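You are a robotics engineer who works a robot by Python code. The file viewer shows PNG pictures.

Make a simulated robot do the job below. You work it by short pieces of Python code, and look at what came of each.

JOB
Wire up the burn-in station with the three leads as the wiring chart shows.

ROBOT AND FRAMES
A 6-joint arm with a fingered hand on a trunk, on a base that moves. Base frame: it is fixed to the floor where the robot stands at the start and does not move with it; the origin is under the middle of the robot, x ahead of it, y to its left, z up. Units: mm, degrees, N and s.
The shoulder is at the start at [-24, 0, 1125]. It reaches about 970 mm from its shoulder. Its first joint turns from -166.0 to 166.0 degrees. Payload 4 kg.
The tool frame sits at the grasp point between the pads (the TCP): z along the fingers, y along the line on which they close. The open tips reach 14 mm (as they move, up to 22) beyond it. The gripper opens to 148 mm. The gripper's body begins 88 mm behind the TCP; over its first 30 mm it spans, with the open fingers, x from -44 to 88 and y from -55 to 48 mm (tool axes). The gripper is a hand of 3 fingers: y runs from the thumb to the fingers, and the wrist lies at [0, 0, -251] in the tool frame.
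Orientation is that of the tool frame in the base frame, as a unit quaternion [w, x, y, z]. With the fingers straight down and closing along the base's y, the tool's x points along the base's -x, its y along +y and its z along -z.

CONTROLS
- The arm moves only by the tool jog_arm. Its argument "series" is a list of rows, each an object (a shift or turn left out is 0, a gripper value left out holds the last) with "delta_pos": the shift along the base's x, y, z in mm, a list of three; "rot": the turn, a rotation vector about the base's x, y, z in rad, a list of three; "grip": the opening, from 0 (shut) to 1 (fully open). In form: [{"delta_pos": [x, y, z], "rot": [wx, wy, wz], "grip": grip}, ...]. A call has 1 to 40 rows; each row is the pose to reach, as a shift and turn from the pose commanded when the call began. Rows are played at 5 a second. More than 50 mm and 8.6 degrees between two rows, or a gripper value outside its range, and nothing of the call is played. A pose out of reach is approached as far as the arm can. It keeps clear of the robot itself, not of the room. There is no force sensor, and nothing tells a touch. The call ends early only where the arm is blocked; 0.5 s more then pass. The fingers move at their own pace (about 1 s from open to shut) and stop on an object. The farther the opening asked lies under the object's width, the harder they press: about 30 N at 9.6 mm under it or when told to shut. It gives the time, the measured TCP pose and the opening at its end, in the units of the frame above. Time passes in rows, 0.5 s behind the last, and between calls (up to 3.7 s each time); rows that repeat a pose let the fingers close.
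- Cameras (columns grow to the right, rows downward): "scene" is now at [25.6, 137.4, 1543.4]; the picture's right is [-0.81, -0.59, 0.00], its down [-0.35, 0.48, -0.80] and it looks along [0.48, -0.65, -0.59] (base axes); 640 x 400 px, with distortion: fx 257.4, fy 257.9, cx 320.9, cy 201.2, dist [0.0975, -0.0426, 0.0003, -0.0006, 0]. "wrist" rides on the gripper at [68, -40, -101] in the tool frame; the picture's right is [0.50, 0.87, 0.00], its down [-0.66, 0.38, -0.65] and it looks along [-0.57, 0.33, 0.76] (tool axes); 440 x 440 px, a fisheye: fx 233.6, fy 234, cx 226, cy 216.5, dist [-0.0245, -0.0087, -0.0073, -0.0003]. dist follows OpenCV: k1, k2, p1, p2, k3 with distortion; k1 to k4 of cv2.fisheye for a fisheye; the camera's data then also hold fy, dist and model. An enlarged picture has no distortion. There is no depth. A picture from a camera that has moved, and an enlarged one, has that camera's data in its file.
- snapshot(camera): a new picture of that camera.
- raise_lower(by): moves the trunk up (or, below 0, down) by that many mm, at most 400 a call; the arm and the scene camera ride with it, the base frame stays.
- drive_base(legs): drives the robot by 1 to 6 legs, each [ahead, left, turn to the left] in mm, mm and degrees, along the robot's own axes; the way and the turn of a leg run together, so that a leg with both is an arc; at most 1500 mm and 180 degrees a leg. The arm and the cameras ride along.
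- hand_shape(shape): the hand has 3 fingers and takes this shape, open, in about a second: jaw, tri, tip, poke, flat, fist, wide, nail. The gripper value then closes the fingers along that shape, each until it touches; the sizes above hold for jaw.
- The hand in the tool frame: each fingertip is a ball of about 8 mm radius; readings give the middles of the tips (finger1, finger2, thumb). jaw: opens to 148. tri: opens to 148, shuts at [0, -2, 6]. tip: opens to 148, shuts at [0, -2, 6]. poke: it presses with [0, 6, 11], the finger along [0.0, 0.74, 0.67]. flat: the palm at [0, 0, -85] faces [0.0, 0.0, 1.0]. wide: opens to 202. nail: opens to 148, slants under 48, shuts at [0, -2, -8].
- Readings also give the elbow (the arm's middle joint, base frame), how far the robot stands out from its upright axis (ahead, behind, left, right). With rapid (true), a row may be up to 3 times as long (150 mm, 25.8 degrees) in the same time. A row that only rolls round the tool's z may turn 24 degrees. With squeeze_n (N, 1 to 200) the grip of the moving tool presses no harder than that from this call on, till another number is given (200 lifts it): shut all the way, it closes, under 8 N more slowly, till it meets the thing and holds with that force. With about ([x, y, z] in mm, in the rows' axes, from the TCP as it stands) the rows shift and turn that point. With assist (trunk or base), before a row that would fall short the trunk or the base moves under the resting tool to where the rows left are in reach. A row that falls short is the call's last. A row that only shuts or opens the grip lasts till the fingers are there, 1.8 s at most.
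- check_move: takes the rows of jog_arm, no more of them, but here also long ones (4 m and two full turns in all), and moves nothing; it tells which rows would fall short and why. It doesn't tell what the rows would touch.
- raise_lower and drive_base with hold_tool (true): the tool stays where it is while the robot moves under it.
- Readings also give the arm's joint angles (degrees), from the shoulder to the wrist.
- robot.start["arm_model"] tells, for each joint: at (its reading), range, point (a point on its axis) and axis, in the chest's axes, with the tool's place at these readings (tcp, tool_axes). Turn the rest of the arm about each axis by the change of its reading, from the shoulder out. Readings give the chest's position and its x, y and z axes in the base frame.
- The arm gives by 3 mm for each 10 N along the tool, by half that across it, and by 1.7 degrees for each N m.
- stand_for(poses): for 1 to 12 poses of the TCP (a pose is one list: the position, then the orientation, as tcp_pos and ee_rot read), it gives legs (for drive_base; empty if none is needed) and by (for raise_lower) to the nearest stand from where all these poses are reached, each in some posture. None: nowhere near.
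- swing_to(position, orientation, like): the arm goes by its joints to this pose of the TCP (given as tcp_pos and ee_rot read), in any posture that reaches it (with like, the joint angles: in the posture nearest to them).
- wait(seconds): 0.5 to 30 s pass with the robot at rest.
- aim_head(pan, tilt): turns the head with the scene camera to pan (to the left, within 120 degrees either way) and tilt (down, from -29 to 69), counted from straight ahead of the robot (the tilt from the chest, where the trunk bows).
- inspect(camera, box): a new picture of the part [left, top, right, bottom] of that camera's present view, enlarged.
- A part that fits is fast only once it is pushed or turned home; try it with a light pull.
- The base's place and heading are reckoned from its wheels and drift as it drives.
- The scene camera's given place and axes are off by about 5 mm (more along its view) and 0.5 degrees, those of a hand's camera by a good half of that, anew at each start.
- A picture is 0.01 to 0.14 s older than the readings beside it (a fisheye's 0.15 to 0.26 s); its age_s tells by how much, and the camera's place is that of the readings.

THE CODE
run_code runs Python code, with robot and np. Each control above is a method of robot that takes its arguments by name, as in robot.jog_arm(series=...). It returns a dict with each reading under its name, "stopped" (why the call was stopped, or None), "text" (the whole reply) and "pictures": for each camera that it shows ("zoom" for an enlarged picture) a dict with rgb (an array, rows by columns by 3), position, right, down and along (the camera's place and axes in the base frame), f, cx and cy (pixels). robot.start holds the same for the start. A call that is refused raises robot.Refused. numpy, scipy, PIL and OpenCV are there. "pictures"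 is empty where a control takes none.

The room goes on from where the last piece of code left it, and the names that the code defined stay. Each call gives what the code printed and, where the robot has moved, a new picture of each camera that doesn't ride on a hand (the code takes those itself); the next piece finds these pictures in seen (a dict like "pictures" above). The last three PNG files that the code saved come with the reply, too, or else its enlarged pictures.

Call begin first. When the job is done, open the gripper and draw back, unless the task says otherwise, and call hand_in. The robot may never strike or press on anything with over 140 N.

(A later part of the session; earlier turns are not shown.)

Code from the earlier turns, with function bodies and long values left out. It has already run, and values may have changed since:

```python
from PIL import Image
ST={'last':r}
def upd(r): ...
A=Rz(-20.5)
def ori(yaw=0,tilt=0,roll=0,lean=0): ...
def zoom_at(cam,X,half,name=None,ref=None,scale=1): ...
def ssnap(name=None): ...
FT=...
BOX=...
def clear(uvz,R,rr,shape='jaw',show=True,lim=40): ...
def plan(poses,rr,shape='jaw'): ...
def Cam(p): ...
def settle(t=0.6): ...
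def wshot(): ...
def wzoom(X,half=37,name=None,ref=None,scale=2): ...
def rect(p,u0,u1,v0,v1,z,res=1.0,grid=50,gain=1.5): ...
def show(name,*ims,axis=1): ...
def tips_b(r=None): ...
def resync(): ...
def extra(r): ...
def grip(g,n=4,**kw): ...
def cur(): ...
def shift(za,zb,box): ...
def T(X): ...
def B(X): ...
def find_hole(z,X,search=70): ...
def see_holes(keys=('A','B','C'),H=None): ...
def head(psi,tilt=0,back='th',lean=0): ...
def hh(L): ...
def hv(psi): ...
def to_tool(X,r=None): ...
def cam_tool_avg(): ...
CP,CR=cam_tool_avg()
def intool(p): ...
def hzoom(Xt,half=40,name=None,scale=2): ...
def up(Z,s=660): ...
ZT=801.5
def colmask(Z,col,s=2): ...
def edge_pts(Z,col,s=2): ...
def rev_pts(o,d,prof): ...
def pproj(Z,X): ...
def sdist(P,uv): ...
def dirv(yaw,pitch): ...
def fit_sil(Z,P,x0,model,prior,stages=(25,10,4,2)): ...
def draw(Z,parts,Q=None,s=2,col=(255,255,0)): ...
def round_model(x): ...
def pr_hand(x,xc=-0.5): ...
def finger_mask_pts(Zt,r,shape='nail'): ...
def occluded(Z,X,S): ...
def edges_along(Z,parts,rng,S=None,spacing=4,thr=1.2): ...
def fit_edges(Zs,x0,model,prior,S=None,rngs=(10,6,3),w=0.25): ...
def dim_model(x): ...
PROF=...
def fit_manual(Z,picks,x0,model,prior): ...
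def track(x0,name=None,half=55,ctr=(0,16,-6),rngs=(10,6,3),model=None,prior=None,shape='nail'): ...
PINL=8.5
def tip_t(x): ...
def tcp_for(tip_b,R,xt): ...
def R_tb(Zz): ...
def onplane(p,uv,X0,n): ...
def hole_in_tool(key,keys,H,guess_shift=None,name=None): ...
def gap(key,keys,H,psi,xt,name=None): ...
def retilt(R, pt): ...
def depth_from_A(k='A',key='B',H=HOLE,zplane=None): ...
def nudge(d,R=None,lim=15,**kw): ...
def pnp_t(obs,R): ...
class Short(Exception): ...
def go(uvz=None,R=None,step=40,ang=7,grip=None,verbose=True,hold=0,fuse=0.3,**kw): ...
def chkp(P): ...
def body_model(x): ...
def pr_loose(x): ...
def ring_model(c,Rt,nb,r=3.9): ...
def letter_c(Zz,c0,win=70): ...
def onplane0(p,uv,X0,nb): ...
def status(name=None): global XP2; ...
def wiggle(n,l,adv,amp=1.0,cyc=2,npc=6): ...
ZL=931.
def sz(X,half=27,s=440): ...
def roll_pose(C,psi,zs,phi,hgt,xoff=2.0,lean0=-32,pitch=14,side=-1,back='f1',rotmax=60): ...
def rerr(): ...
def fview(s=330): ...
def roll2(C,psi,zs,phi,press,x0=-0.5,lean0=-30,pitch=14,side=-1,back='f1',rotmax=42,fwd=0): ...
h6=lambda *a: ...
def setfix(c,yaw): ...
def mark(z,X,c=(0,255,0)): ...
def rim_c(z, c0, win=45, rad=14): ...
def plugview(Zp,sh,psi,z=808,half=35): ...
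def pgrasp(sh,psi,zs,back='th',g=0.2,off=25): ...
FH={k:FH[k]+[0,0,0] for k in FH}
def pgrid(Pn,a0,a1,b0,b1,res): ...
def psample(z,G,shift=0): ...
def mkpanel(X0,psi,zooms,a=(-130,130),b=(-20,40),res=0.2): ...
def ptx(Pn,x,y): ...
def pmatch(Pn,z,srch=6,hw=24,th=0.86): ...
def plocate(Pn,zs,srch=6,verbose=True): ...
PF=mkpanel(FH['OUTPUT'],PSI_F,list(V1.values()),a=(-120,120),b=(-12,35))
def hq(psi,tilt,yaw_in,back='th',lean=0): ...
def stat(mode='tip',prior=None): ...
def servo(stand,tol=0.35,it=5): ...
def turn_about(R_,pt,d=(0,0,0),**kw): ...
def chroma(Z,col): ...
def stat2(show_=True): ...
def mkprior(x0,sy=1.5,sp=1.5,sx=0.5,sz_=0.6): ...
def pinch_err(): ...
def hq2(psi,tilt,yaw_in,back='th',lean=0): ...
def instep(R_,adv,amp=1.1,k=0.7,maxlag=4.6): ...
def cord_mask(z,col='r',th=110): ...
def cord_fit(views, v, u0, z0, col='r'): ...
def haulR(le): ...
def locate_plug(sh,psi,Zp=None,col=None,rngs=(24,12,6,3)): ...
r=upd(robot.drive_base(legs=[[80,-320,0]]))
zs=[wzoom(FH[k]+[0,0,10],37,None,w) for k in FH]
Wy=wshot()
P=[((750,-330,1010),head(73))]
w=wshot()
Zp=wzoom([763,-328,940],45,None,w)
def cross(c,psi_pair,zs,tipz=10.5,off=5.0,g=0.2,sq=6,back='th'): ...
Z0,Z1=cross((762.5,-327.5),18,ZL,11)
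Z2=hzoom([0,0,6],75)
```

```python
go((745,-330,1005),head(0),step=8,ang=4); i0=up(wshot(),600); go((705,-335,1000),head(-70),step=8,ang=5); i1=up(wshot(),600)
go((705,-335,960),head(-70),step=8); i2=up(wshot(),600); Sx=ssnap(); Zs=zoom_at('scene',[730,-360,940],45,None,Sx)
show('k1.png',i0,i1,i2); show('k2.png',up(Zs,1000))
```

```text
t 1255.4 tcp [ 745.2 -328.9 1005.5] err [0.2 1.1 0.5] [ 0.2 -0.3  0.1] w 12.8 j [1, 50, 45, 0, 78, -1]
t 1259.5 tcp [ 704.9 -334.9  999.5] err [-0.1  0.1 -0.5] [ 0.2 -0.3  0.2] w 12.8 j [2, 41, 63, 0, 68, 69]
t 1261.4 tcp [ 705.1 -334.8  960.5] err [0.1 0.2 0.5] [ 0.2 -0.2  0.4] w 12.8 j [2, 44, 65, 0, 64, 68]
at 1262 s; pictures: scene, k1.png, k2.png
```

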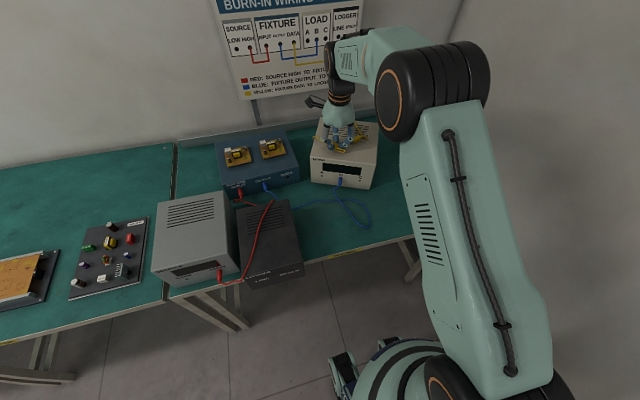

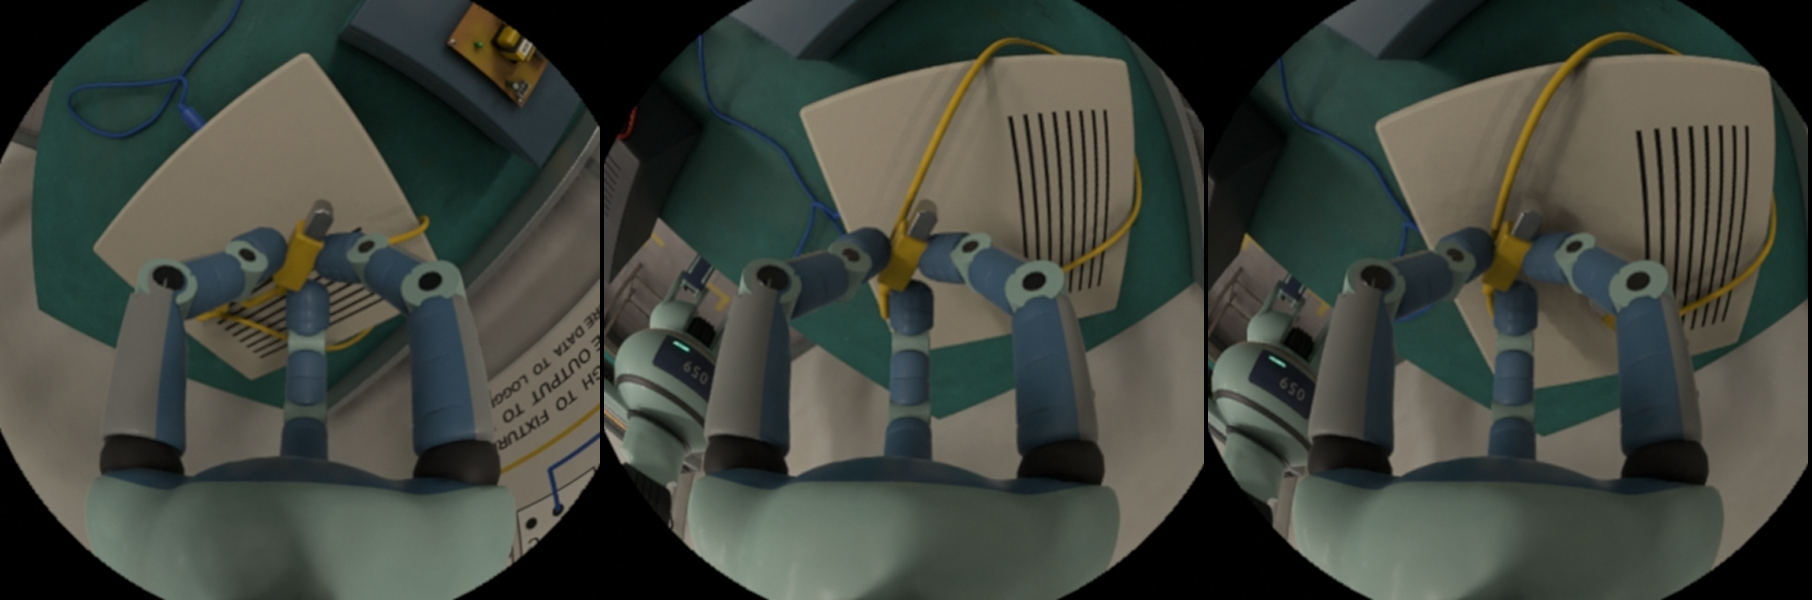

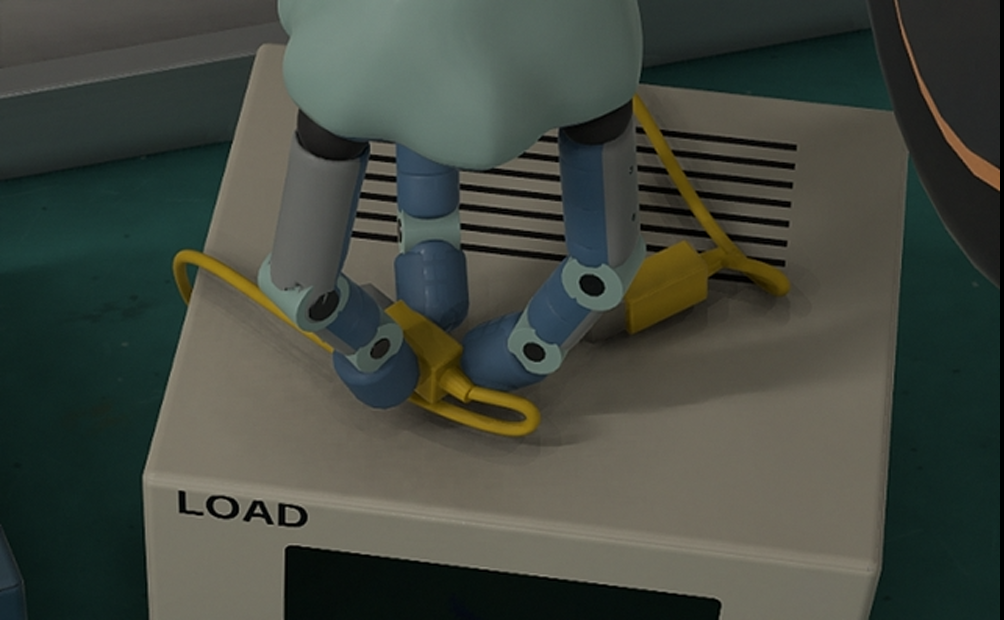

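```python
go((707,-333,958),head(-90),step=5,ang=4); go((707,-333,949),None,step=3,fuse=0); grip(0.12,3); grip(0.22,3); go(cur()+[0,0,55],None,step=10)
P=[((712,-400,1010),head(10))]; go(*P[0],grip=0.4); w=wshot(); Zp=wzoom([724,-415,940],50,None,w)
show('k1.png',up(w,700),rect(Zp,685,775,-465,-375,940,0.13,10))
```

```text
t 1263.6 tcp [ 707.5 -333.8  957.3] err [ 0.5 -0.8 -0.7] [ 0.1  0.2 -0. ] w 12.8 j [1, 44, 64, 0, 64, 89]
t 1264.7 tcp [ 705.8 -333.7  949.3] err [-1.2 -0.7  0.3] [0.1 0.2 0.1] w 12.6 j [1, 45, 64, 0, 63, 89]
w 19.2 [[15.3, 7.8, 5.9], [-15.4, 8.7, 5.8], [0.5, -17.2, 5.8]] tcp [ 705.7 -333.5  949.5]
w 33.4 [[20.6, 12.8, 6.2], [-21.8, 12.0, 5.9], [-0.5, -23.8, 6.4]] tcp [ 705.7 -333.5  949.5]
t 1268.7 tcp [ 708.3 -334.  1005.2] err [ 1.3 -1.   1.2] [0.1 0.1 0.1] w 33.4 j [2, 41, 61, 0, 70, 89]
t 1272.1 tcp [ 711.9 -399.9 1010.2] err [-0.1  0.1  0.2] [ 0.3  0.1 -0.2] w 59.1 j [8, 43, 57, 1, 72, -17]
at 1273 s; pictures: scene, k1.png
```

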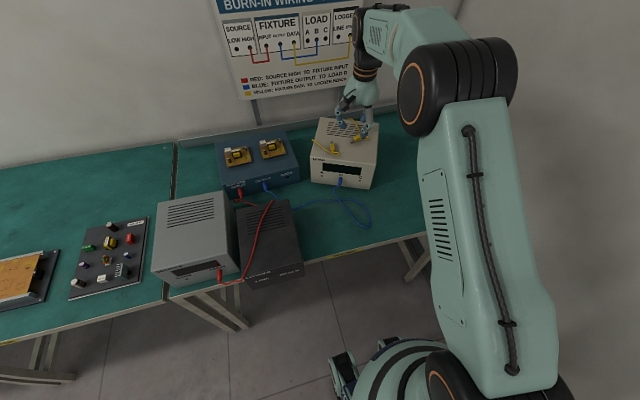

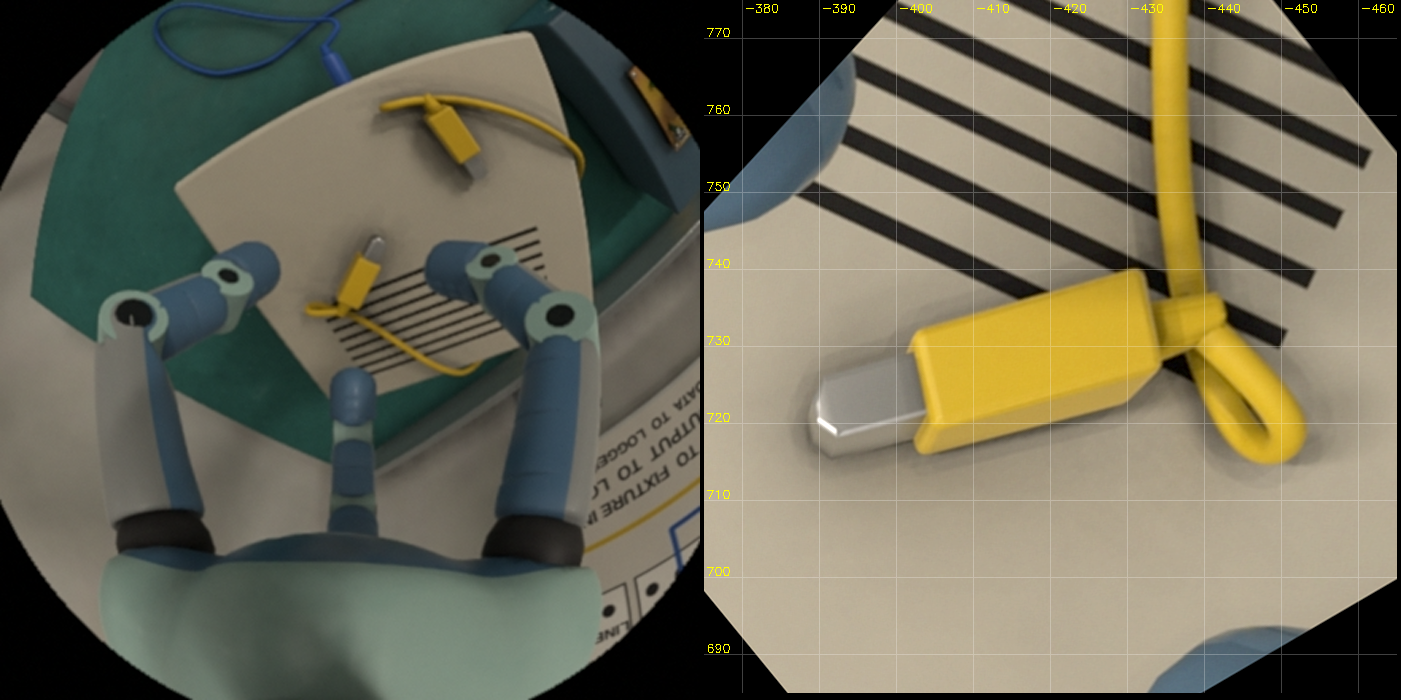

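```python
Z0,Z1=cross((727.5,-416.5),17,ZL,11)
go(cur()+[0,0,30],None,step=6,fuse=0); Z2=hzoom([0,0,6],75); grip(0,2,squeeze_n=10)
P=[((715,-390,1060),head(17)),((700,-310,1120),head(35)),((670,-230,1140),head(55))]; plan(P,14); ims=[]
if chkp(P):
    for q,R_ in P: go(q,R_,step=10,ang=4); Sx=ssnap(); ims.append(up(zoom_at('scene',[730,-320,980],75,None,Sx),640))
show('k1.png',up(Z0,600),up(Z1,600),up(Z2,600)); show('k2.png',*ims)
```

```text
t 1273.9 tcp [ 732.6 -414.6  981.4] err [0.4 0.4 0.4] [-0.1  0.2 -0.1] w 31.1 j [8, 49, 50, 1, 73, -25]
t 1275.1 tcp [ 732.5 -416.5  960.7] err [ 0.2 -1.4 -0.3] [-0.1  0.2 -0.1] w 29.6 j [8, 50, 51, 1, 71, -25]
t 1276.2 tcp [ 732.  -415.3  948.5] err [-0.3 -0.2  0.5] [-0.1  0.2 -0.1] w 29.6 j [8, 51, 52, 1, 70, -25]
w 15.0 [[12.8, 7.6, 5.0], [-9.0, 6.0, 5.5], [0.0, -16.7, 6.1]] tcp [ 732.  -415.3  948.5]
t 1280.3 tcp [ 731.1 -414.8  976.6] err [-1.2  0.3 -1.4] [-0.1  0.2 -0.1] w 14.9 j [8, 49, 50, 1, 73, -25]
w 15.1 [[11.4, 8.6, 4.7], [-9.4, 5.8, 4.1], [0.5, -15.7, 6.3]] tcp [ 731.1 -414.8  976.5]
[ 715. -390. 1060.] [  6.6  41.8   0.   51.3   0.9  79.2 -23.2] True
   clear {'load': (30.2, 'f1.2')}
[ 700. -310. 1120.] [ -0.8  37.    0.   50.4  -0.1  84.9 -33.7] True
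   clear {}
[ 670. -230. 1140.] [ -8.8  31.8   0.   56.6  -1.2  84.  -45.6] True
   clear {}
5 every row is in reach
t 1283.3 tcp [ 713.3 -389.6 1059.6] err [-1.7  0.4 -0.4] [-0.1  0.2 -0.1] w 14.7 j [6, 42, 51, 1, 79, -23]
t 1286.0 tcp [ 699.7 -309.  1121.1] err [-0.3  1.   1.1] [ 0.  -0.3 -0.1] w 14.6 j [-1, 37, 51, 0, 85, -33]
t 1288.1 tcp [ 671.1 -231.5 1137.6] err [ 1.1 -1.5 -2.4] [-0.1  0.   0.1] w 14.6 j [-9, 32, 56, -1, 84, -46]
at 1288 s; pictures: scene, k1.png, k2.png
```

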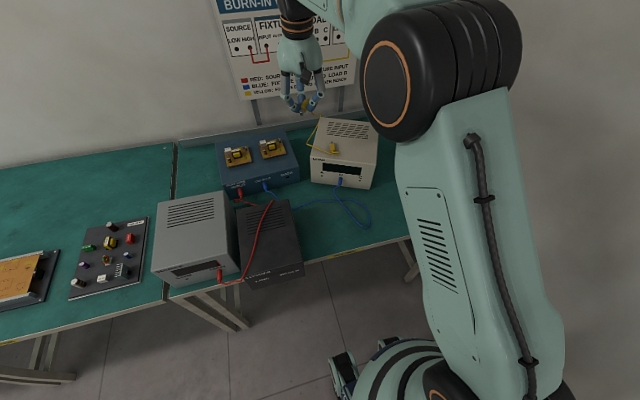

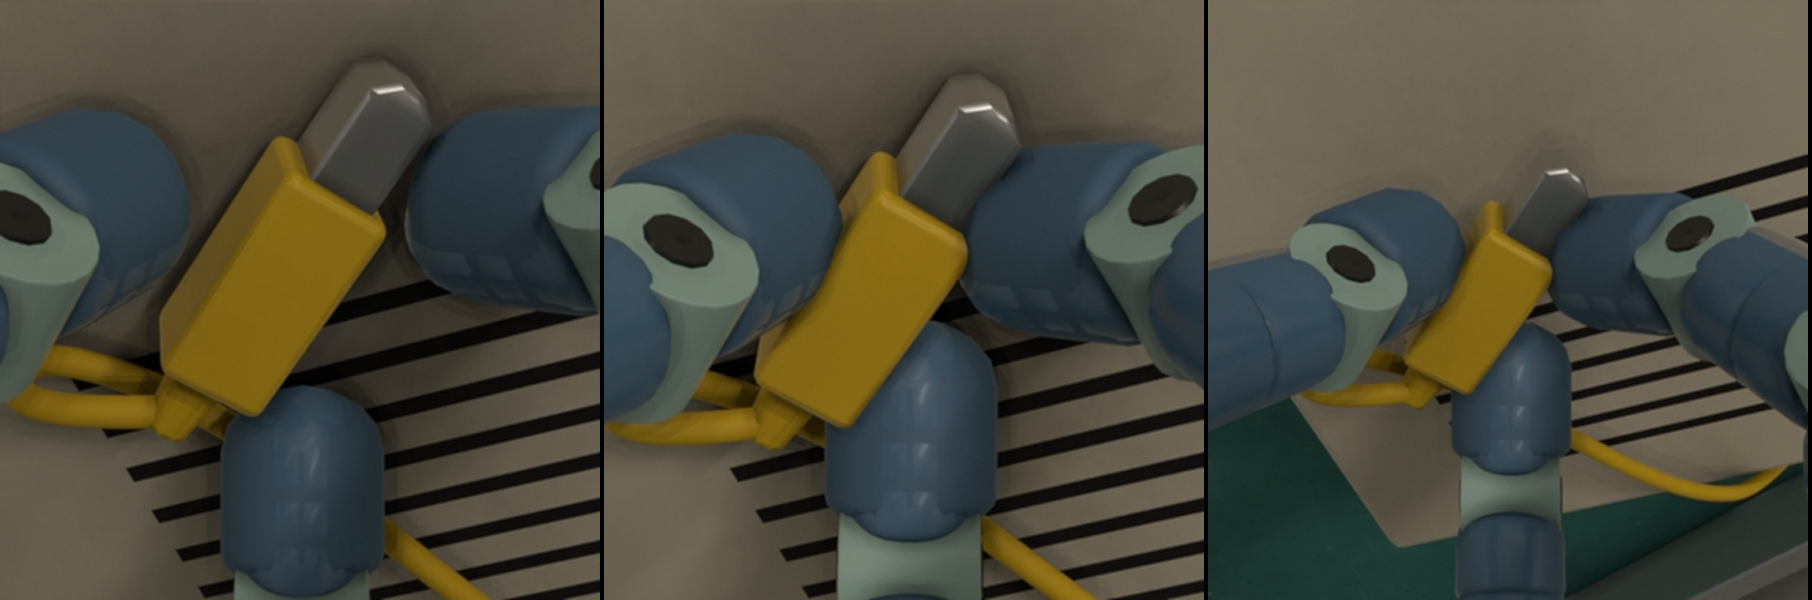

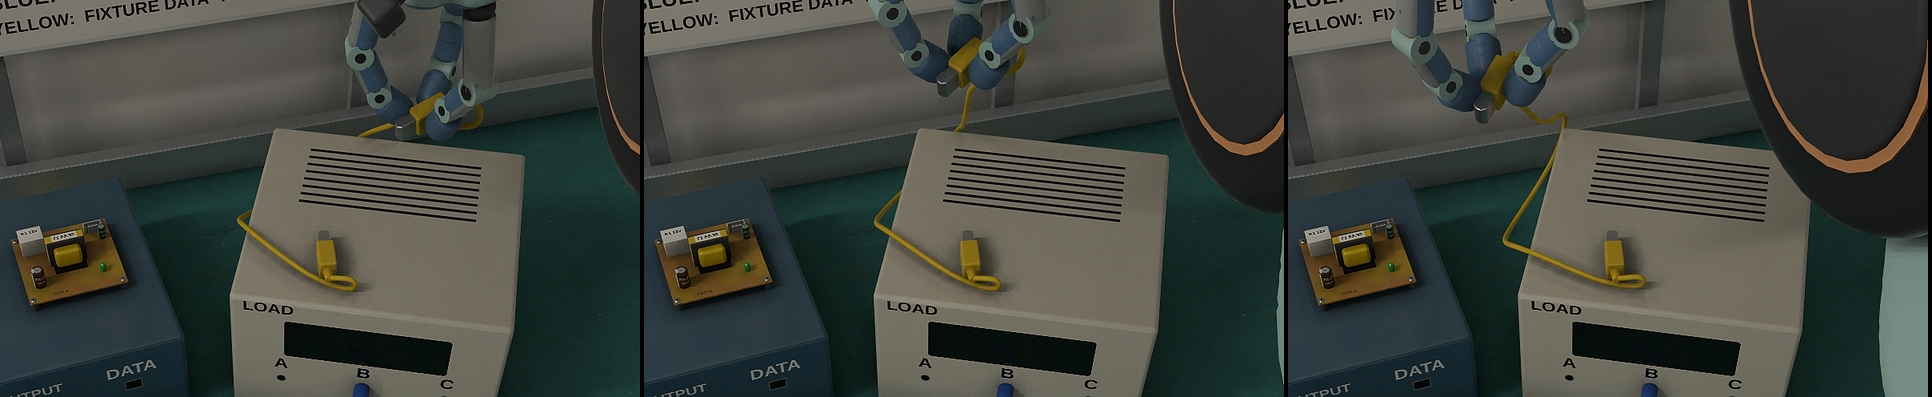

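```python
P=[((635,-195,1135),head(60)),((570,-215,1080),head(65)),((510,-245,990),head(70))]; plan(P,14); ims=[]
if chkp(P):
    for q,R_ in P: go(q,R_,step=10,ang=4); Sx=ssnap(); ims.append(up(zoom_at('scene',[680,-290,950],85,None,Sx),640))
w=wshot(); show('k1.png',up(w,700)); show('k2.png',*ims)
```

```text
[ 635. -195. 1135.] [-13.   26.4   0.   66.9  -1.8  79.1 -46.2] True
   clear {}
[ 570. -215. 1080.] [-12.3  17.3   0.   91.1  -1.8  64.1 -51.4] True
   clear {}
[ 510. -245.  990.] [ -9.9  15.2   0.  111.4  -1.8  45.8 -58.4] True
   clear {}
4 every row is in reach
t 1289.7 tcp [ 634.2 -193.1 1135.1] err [-0.8  1.9  0.1] [-0.2  0.1  0.2] w 14.6 j [-13, 26, 67, -2, 80, -46]
t 1291.9 tcp [ 570.6 -214.9 1081.6] err [0.6 0.1 1.6] [ 0.1  0.3 -0.1] w 15.6 j [-12, 17, 91, -2, 64, -51]
t 1294.7 tcp [ 510.2 -245.3  988.4] err [ 0.2 -0.3 -1.6] [ 0.1 -0.2 -0.1] w 15.6 j [-10, 15, 111, -2, 46, -58]
at 1296 s; pictures: scene, k1.png, k2.png
```

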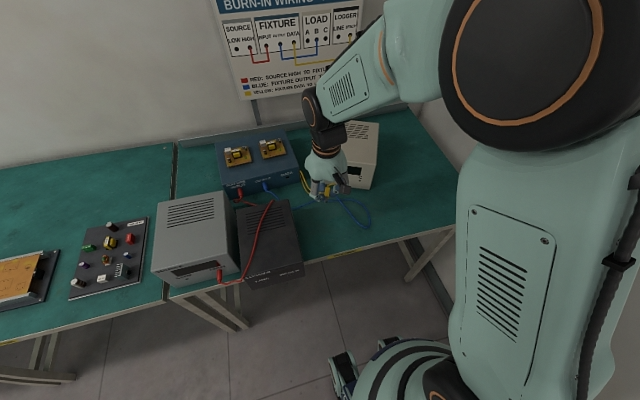

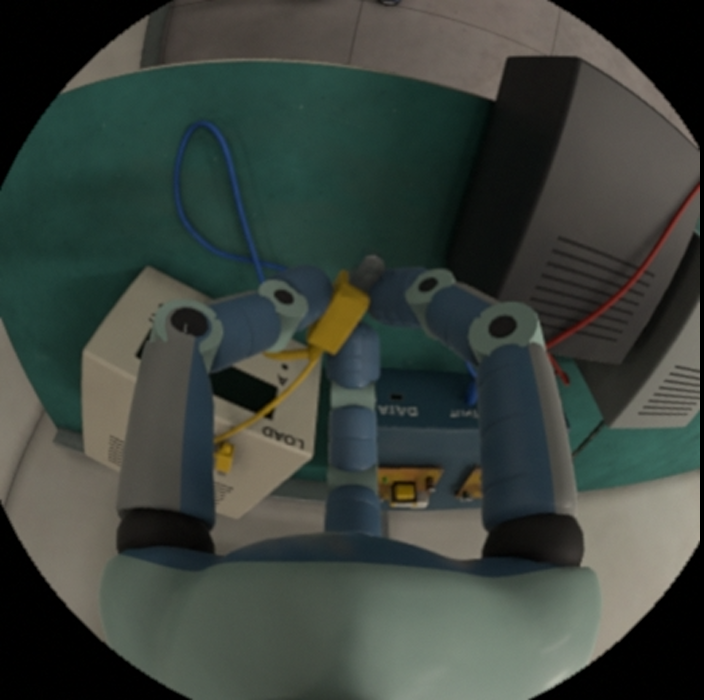

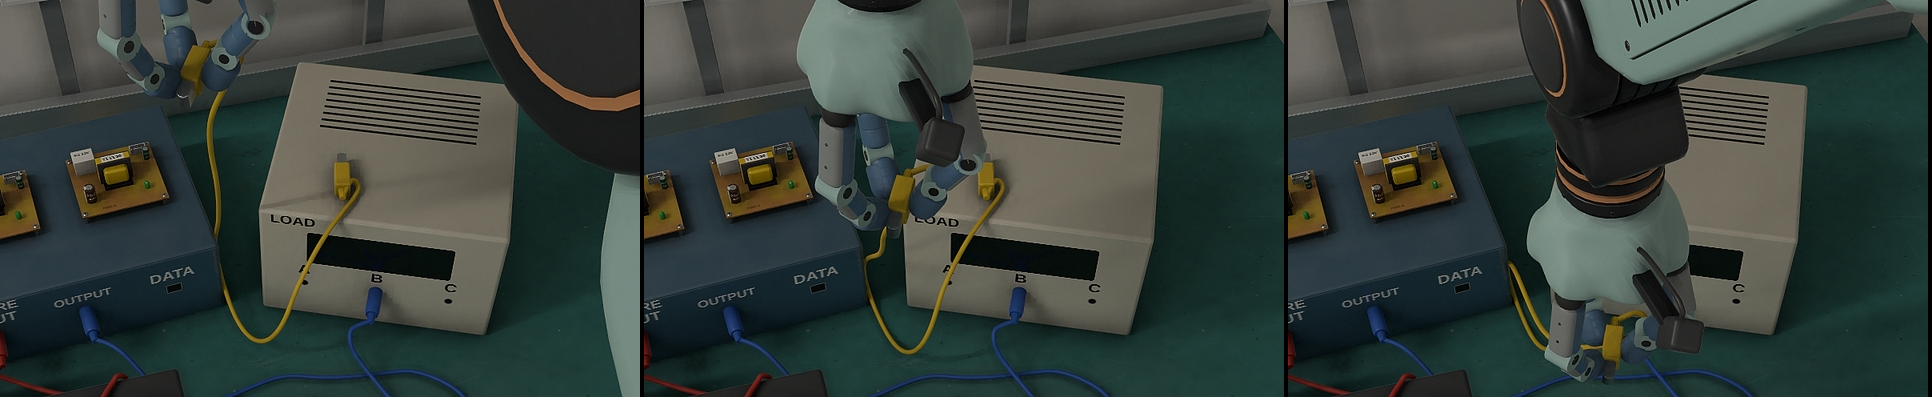

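```python
P=[((490,-255,900),head(30)),((480,-255,840),head(12)),((480,-255,ZT+18),head(12))]; plan(P,14)
go(*P[0],step=10,ang=4); go(*P[1],step=8,ang=4); i0=up(wshot(),640); go(*P[2],step=3,fuse=0); grip(0.12,3); grip(0.22,3); go(cur()+[0,0,60],None,step=10)
go((500,-270,960),head(60),grip=0.6); w=wshot()
show('k1.png',i0,up(w,640)); show('k2.png',rect(w,420,760,-420,-120,808,0.4,20))
```

```text
[ 490. -255.  900.] [ -8.8  22.9   0.  118.5  -2.3  31.  -18.8] True
   clear {}
[ 480. -255.  840.] [ -8.8  30.1   0.  120.3  -3.1  22.    0.2] True
   clear {'logger': (39.3, 'cam'), 'table': (23.2, 'f1.2')}
[ 480.  -255.   819.5] [ -8.8  33.    0.  119.9  -3.5  19.5   0.6] True
   clear {'logger': (27.6, 'cam'), 'table': (2.7, 'f1.2')}
t 1298.0 tcp [ 489.1 -255.8  899.6] err [-0.9 -0.8 -0.4] [ 0.1  0.2 -0. ] w 15.6 j [-9, 23, 118, -2, 31, -19]
t 1300.0 tcp [ 480.1 -253.3  840.5] err [0.1 1.7 0.5] [-0.1 -0.1  0.3] w 15.6 j [-9, 30, 120, -4, 22, 1]
t 1302.3 tcp [ 480.6 -255.3  820.4] err [ 0.6 -0.3  0.9] [-0.1 -0.1  0.4] w 15.6 j [-9, 33, 120, -4, 20, 1]
w 17.1 [[13.6, 8.0, 4.1], [-9.5, 6.0, 4.9], [0.5, -19.5, 5.9]] tcp [ 480.4 -255.3  820.4]
w 34.0 [[21.4, 12.0, 6.0], [-20.3, 11.9, 6.1], [0.2, -25.1, 6.4]] tcp [ 480.4 -255.3  820.4]
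t 1305.7 tcp [ 479.8 -255.1  880.4] err [-0.2 -0.1  0.9] [-0.1 -0.1  0.4] w 33.7 j [-9, 24, 121, -3, 27, 0]
t 1307.6 tcp [ 499.8 -269.1  960.8] err [-0.2  0.9  0.8] [-0.1 -0.2 -0.1] w 87.5 j [-7, 16, 115, -2, 40, -51]
at 1308 s; pictures: scene, k1.png, k2.png
```

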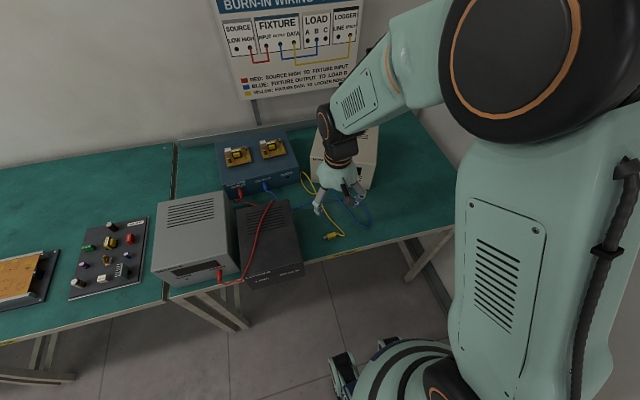

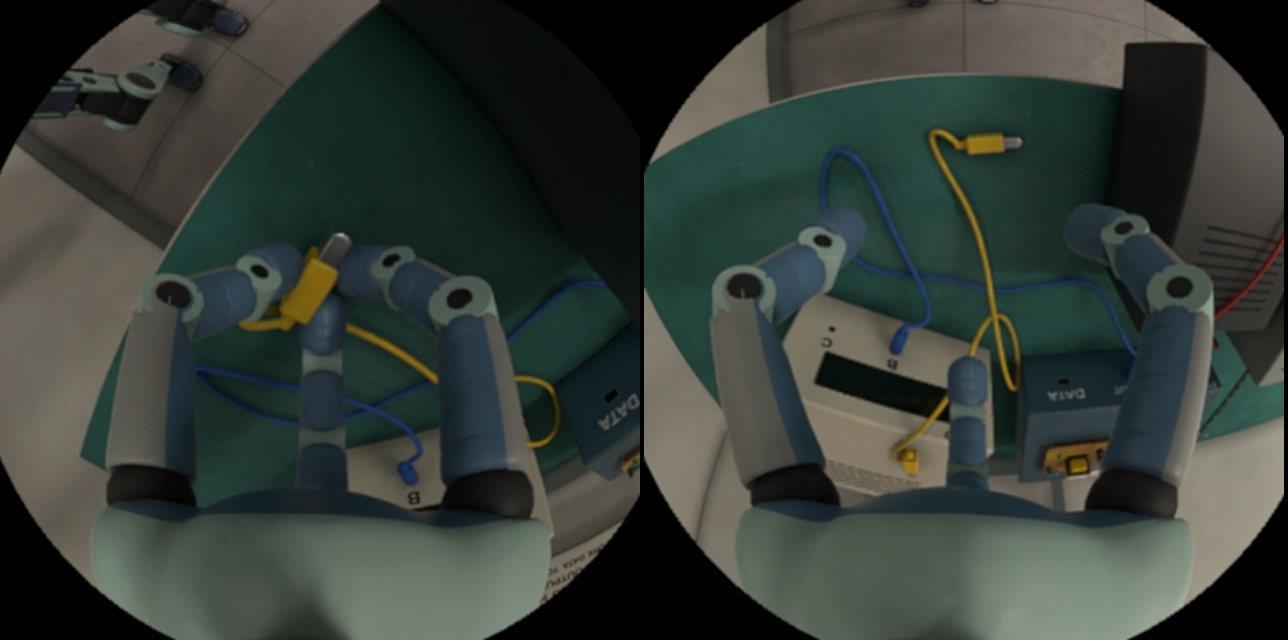

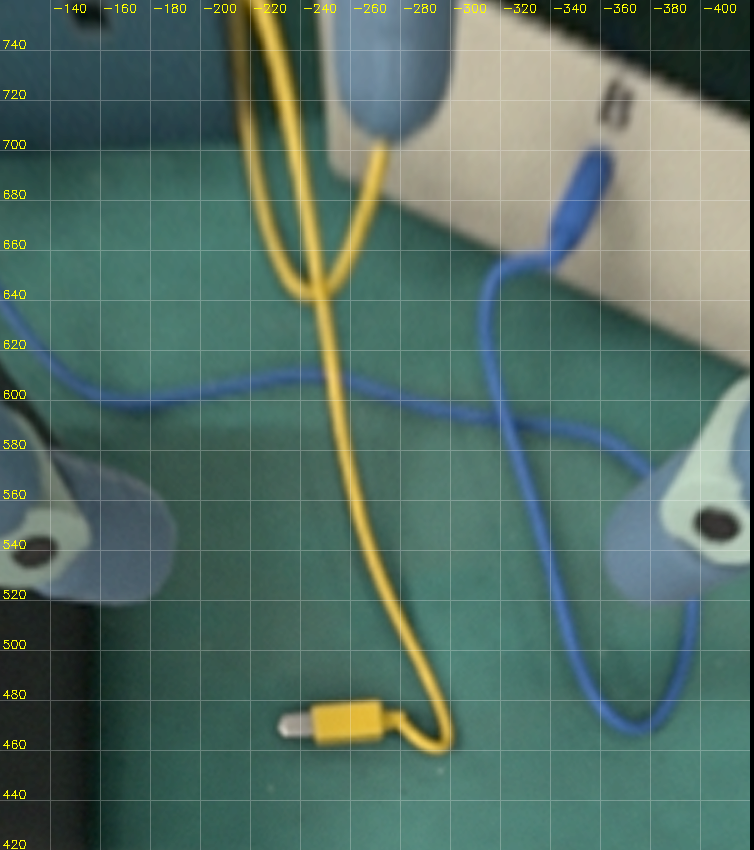

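```python
Z0,Z1=cross((471.5,-259),3,ZT,11)
go(cur()+[0,0,8],None,step=3,fuse=0)
go((478,-262,ZT+26),head(50),step=4,ang=5); go((470,-268,ZT+26),head(100),step=4,ang=5); i0=up(wshot(),600)
go((470,-268,ZT+18),None,step=3,fuse=0); grip(0.12,3); grip(0.22,3); go(cur()+[0,0,60],None,step=10)
go((490,-270,950),head(60),grip=0.6); w=wshot()
show('k1.png',up(Z1,600),i0,rect(w,420,720,-400,-160,808,0.5,20))
```

```text
t 1310.5 tcp [ 474.  -259.1  850.9] err [-2.5 -0.4 -0.6] [-0.1 -0.4  0.1] w 30.4 j [-9, 28, 122, -4, 22, 9]
t 1311.6 tcp [ 477.1 -259.1  832.4] err [ 0.6 -0.3  0.9] [-0.   0.2 -0.2] w 30.4 j [-8, 31, 121, -3, 21, 9]
t 1312.6 tcp [ 478.3 -259.9  818.6] err [ 1.8 -1.1  0.1] [-0.   0.2 -0.2] w 30.4 j [-8, 33, 120, -4, 19, 9]
w 14.5 [[8.6, 6.3, 4.0], [-11.2, 6.8, 5.2], [0.3, -13.3, 6.0]] tcp [ 478.3 -259.8  818.7]
t 1316.0 tcp [ 476.2 -259.7  826.4] err [-0.2 -0.9 -0.1] [ 0.   0.  -0.2] w 13.9 j [-8, 32, 121, -3, 20, 9]
t 1318.4 tcp [ 480.4 -262.8  827.9] err [ 2.4 -0.8  0.4] [ 0.1 -0.1 -0.2] w 14.1 j [-8, 32, 120, -3, 20, -39]
t 1321.0 tcp [ 471.1 -267.7  826.8] err [ 1.1  0.3 -0.7] [ 0.3 -0.1  0.2] w 14.1 j [-7, 31, 122, -2, 19, -90]
t 1322.4 tcp [ 470.7 -267.8  819.5] err [0.7 0.2 0. ] [ 0.2 -0.   0. ] w 14.1 j [-7, 32, 122, -2, 18, -90]
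w 18.1 [[11.0, 6.5, 4.4], [-14.3, 7.1, 5.3], [0.3, -16.7, 6.2]] tcp [ 470.7 -267.8  819.8]
w 32.0 [[20.5, 11.8, 5.9], [-20.9, 11.7, 5.3], [0.0, -23.6, 5.7]] tcp [ 470.7 -267.8  819.9]
t 1326.2 tcp [ 470.6 -268.8  879.9] err [ 0.6 -0.8  0.4] [ 0.2 -0.   0. ] w 32.0 j [-7, 24, 123, -2, 26, -91]
t 1327.9 tcp [ 489.6 -269.9  948.9] err [-0.4  0.1 -1.1] [-0.2  0.  -0.3] w 89.4 j [-7, 17, 118, -2, 38, -51]
at 1328 s; pictures: scene, k1.png
```

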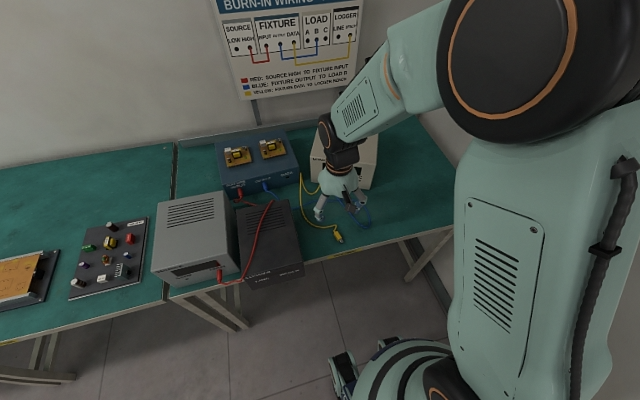

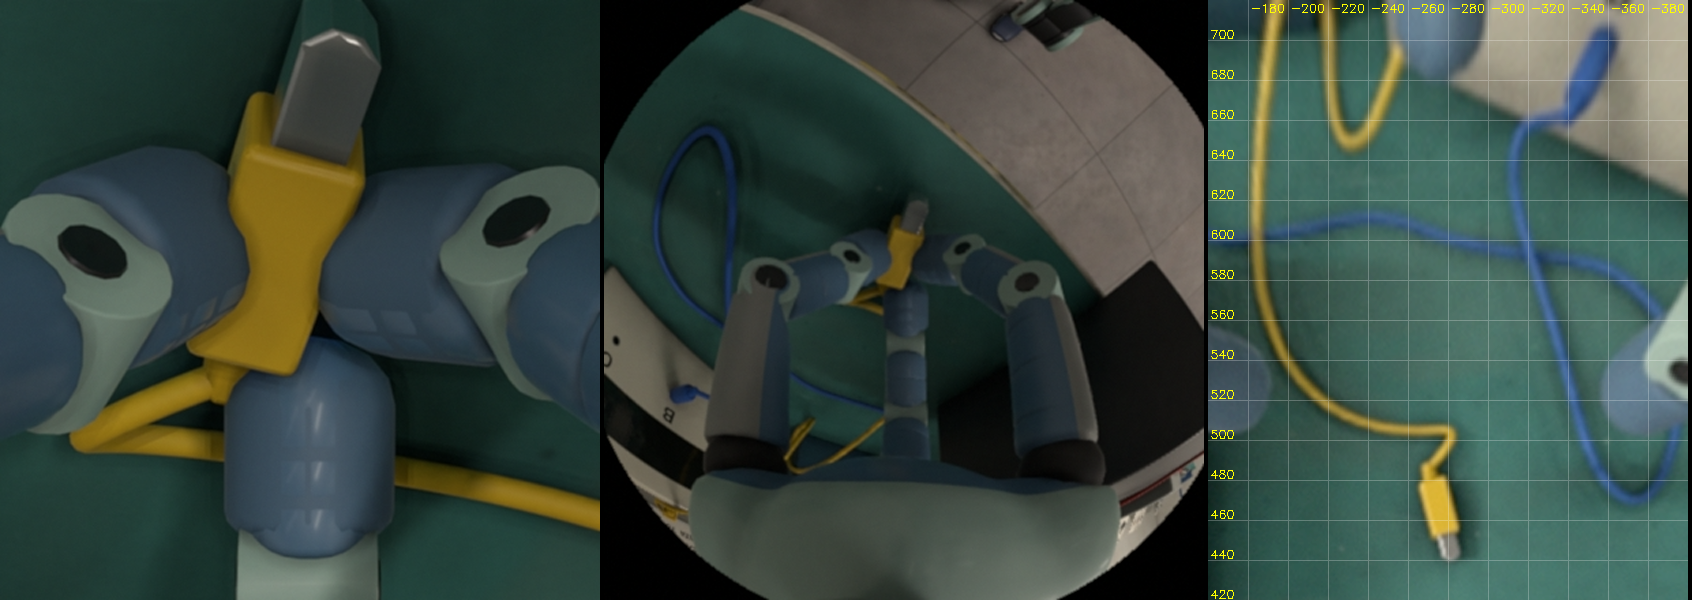

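```python
import inspect as _i
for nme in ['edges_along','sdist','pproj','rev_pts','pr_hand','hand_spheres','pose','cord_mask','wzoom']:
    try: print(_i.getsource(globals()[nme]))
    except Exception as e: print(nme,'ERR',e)
print(PROF, PINL, CP, BOX)
print({k:(v if not isinstance(v,(np.ndarray,list,dict)) or np.size(v)<10 else type(v)) for k,v in PF.items() if k not in ('ref','refs')} if isinstance(PF,dict) else PF)
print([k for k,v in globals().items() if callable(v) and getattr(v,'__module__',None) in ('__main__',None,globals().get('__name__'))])
```

```text
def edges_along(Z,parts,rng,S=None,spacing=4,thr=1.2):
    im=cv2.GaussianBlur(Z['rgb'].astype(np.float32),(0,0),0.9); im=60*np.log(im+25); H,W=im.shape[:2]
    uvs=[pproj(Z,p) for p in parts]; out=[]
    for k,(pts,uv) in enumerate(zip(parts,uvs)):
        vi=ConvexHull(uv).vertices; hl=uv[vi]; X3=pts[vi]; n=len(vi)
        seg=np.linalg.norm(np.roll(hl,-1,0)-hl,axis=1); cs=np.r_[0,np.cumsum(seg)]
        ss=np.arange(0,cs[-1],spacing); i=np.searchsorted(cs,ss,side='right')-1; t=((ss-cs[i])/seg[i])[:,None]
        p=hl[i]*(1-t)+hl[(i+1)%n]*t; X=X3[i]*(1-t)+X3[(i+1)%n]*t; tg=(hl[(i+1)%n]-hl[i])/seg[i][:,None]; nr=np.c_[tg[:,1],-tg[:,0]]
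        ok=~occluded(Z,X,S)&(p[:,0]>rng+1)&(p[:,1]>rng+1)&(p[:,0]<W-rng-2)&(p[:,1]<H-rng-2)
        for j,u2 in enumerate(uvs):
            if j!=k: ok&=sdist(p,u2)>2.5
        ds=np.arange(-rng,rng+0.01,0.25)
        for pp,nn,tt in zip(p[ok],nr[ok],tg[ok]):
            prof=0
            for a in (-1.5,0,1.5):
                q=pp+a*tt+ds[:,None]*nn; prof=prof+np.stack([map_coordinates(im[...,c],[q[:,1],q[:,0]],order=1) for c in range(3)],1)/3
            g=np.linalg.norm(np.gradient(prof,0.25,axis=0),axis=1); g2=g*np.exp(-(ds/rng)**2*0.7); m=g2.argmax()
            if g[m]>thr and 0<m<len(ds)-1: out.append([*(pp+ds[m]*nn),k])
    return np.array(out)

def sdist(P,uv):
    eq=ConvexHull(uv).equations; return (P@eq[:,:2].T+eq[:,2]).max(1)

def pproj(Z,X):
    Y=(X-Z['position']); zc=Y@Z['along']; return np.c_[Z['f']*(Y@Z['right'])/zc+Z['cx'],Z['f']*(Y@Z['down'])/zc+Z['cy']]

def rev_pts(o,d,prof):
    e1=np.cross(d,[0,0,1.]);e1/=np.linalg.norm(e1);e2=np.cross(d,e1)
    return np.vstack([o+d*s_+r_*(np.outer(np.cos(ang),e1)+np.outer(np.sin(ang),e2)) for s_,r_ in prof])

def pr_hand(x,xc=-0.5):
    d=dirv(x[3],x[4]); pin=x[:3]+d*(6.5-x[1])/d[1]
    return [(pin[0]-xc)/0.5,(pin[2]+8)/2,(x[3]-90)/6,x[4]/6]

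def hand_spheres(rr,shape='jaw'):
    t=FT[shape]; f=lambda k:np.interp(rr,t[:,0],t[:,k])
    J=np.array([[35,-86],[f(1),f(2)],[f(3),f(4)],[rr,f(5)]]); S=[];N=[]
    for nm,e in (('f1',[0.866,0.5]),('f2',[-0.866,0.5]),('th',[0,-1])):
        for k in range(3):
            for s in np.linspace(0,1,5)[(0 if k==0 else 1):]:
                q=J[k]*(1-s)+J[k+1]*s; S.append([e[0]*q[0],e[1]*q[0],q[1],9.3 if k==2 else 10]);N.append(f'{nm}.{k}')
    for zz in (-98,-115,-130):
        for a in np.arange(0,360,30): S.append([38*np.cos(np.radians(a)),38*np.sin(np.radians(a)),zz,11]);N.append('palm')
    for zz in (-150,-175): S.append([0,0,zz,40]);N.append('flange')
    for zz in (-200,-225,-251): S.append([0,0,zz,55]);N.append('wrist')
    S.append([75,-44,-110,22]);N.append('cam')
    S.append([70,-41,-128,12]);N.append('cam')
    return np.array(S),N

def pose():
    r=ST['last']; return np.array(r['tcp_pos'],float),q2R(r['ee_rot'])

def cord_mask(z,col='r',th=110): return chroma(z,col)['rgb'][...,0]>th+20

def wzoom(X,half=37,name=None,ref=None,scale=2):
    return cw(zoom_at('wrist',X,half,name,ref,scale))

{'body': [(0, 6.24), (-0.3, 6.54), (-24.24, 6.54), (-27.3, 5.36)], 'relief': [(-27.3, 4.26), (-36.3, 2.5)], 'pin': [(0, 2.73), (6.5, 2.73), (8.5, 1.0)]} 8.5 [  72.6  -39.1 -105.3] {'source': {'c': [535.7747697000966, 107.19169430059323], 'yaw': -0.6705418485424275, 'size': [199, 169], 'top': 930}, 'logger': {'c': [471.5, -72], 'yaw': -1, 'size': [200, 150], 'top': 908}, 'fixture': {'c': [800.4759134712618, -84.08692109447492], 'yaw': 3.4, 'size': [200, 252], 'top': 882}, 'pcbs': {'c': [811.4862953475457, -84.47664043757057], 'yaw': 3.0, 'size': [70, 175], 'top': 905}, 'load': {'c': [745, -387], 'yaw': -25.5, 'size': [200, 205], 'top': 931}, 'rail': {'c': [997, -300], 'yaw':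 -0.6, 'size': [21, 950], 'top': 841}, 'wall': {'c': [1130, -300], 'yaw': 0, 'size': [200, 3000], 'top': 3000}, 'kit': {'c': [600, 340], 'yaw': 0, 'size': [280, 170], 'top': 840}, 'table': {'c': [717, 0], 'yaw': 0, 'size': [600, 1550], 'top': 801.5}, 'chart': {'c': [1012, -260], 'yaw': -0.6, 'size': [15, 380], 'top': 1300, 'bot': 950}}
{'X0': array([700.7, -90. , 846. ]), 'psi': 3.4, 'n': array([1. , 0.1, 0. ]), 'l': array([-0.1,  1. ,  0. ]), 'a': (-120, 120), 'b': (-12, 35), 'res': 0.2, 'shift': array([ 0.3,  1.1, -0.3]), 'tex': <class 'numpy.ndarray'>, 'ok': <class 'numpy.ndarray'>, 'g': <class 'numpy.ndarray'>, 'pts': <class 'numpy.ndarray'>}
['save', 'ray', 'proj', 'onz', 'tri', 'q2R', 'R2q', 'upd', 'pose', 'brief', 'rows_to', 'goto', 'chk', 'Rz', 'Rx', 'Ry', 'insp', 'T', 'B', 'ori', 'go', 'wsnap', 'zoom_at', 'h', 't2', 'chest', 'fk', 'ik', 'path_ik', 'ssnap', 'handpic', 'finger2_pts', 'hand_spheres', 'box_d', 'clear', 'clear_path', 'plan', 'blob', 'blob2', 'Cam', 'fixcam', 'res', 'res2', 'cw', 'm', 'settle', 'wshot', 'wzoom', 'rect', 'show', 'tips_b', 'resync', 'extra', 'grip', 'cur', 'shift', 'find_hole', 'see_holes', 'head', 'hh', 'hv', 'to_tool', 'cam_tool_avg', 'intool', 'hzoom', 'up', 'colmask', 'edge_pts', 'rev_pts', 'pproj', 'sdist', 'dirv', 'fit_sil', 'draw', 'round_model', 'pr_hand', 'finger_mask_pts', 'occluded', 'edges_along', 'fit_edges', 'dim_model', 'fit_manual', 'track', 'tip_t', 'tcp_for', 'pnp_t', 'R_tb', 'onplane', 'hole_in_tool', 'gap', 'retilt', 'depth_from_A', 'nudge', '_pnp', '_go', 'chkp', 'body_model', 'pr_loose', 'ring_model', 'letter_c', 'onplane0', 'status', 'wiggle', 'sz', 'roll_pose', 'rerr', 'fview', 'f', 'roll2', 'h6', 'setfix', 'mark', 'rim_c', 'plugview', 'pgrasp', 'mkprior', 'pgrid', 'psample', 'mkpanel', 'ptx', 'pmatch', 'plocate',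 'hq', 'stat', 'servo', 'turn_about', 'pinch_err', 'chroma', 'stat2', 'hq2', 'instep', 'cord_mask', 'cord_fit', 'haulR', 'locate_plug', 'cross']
at 1328 s; pictures: none, as the robot has not moved
```

```python
s=ssnap(); w=wshot()
Image.fromarray(s['rgb']).resize((1280,800),Image.LANCZOS).save('k1.png')
Image.fromarray(w['rgb']).resize((880,880),Image.LANCZOS).save('k2.png')
print(ST['last']['text'])
```

```text
clock: 1329.1
tcp_pos: [362.0, -426.2, 948.9]
ee_rot: [0.001, 0.427, 0.904, -0.002]
width: 89.4
shape: jaw
fingertips: [[45.3, 25.2, 6.1], [-44.4, 26.3, 5.5], [0.3, -53.2, 6.7]]
joint angles: [-7.1, 16.7, 0.0, 117.7, -1.9, 38.0, -50.8]
elbow: [126.8, -376.0, 1446.2]
trunk travel left (down, up): [-273.0, 44.0]
robot x, y, heading: [-38.0, -336.2, -20.0]
stands out: [483.0, 279.0, 349.0, 260.0]
chest position: [-85.0, -317.4, 1128.0]
chest axes: [[0.9316, -0.338, -0.1341], [0.341, 0.9401, 0.0], [0.126, -0.0457, 0.991]]
head pan, tilt: [-15.0, 55.1]
at 1329 s; pictures: scene, k1.png, k2.png
```

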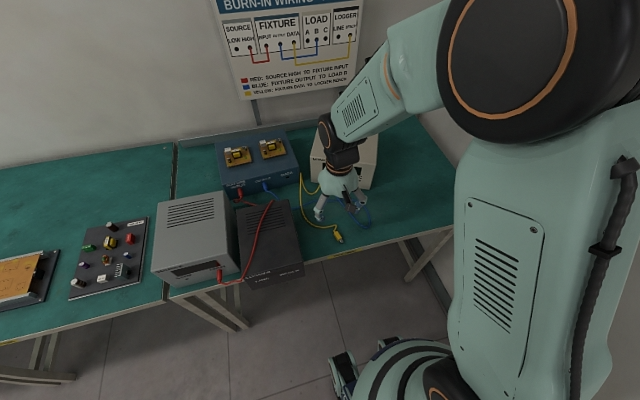

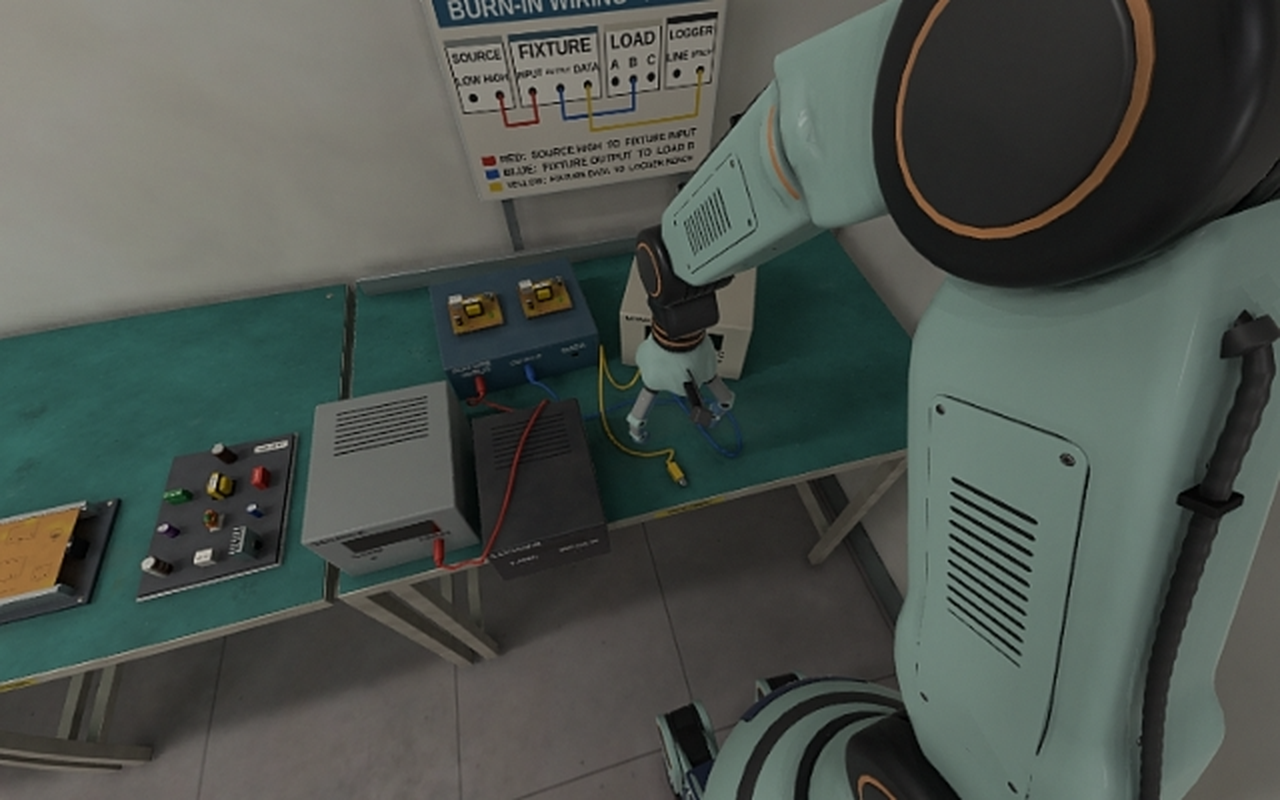

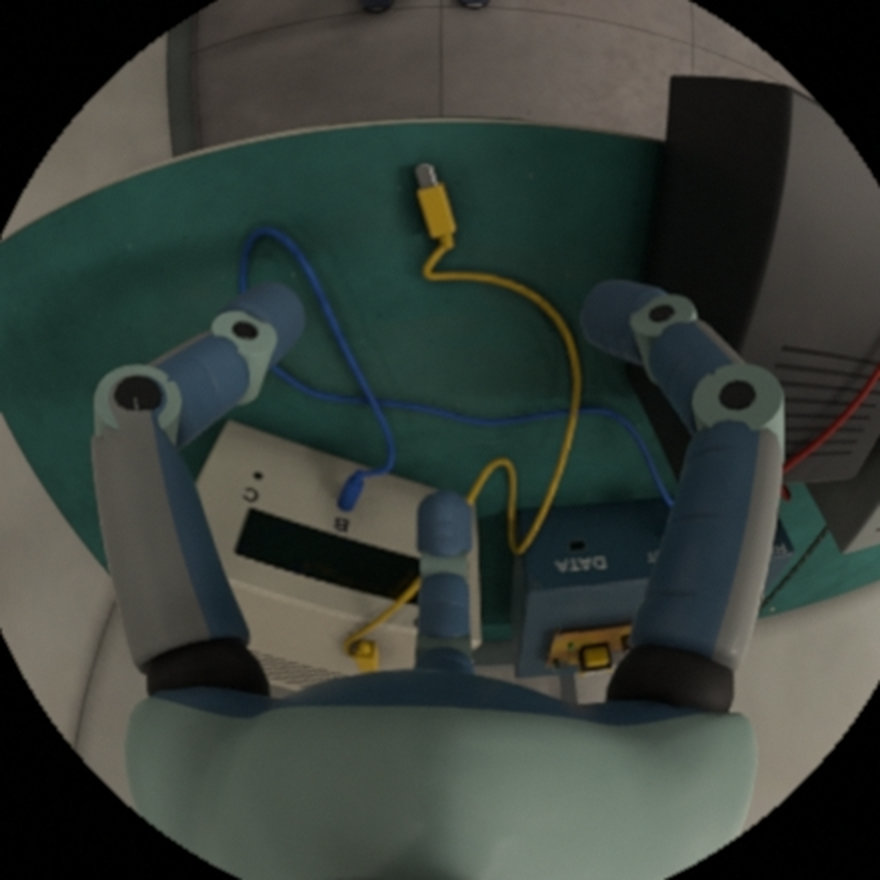

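```python
print(FT['nail'])
P=[((400,-250,980),head(0)),((340,-200,960),hq2(0,0,90,'th',30)),((310,-150,920),hq2(0,0,90,'th',60)),((290,-110,880),hq2(0,0,90,'th',90)),((320,-103,846),hq2(-1,5,90,'th',90)),((342,-103,846),hq2(-1,12,90,'th',90))]
plan(P,15,'nail')
for t in (0,5,10,15):
    R_=hq2(-1,t,90,'th',90); p=np.array([371.5,-111,846])-hv(-1)*22-(A.T@R_)@np.array([0,5.5,-8.6]); print(t,p); clear(p,R_,13,'nail')
```

```text
[[  6.   47.  -39.   25.  -14.   -8. ]
 [ 17.   53.  -41.5  35.  -13.3  -8. ]
 [ 30.   60.  -45.   47.  -15.   -8. ]
 [ 52.   58.  -43.   59.  -10.    6. ]
 [ 82.   64.  -46.   76.  -14.    6. ]]
[ 400. -250.  980.] [-12.5   3.4   0.  132.2  -2.8  36.9  15.1] True
   clear {}
[ 340. -200.  960.] [  0.8   3.9   0.  146.3  56.9  36.8 -51.1] True
   clear {}
[ 310. -150.  920.] [ 10.1  31.    0.  149.6  85.3  60.3 -99.6] False
   clear {}
[ 290. -110.  880.] [   8.5   65.1    0.   137.    82.6   87.1 -119.6] False
   clear {}
[ 320. -103.  846.] [   6.5   70.5    0.   132.1   89.7   90.8 -120.2] True
   clear {'logger': (18.7, 'f1.0')}
[ 342. -103.  846.] [   5.6   71.1    0.   133.1   96.4   94.8 -121.5] True
   clear {'logger': (2.7, 'f1.0')}
0 [ 344.2 -101.9  846. ]
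{'logger': (-8.6, 'f1.0'), 'table': (33.4, 'wrist')}
5 [ 344.9 -101.5  846. ]
{'logger': (-5.7, 'f1.0')}
10 [ 345.7 -101.1  846. ]
{'logger': (-2.7, 'f1.0')}
15 [ 346.6 -100.8  846. ]
{'logger': (0.5, 'f2.0')}
at 1329 s; pictures: none, as the robot has not moved
```

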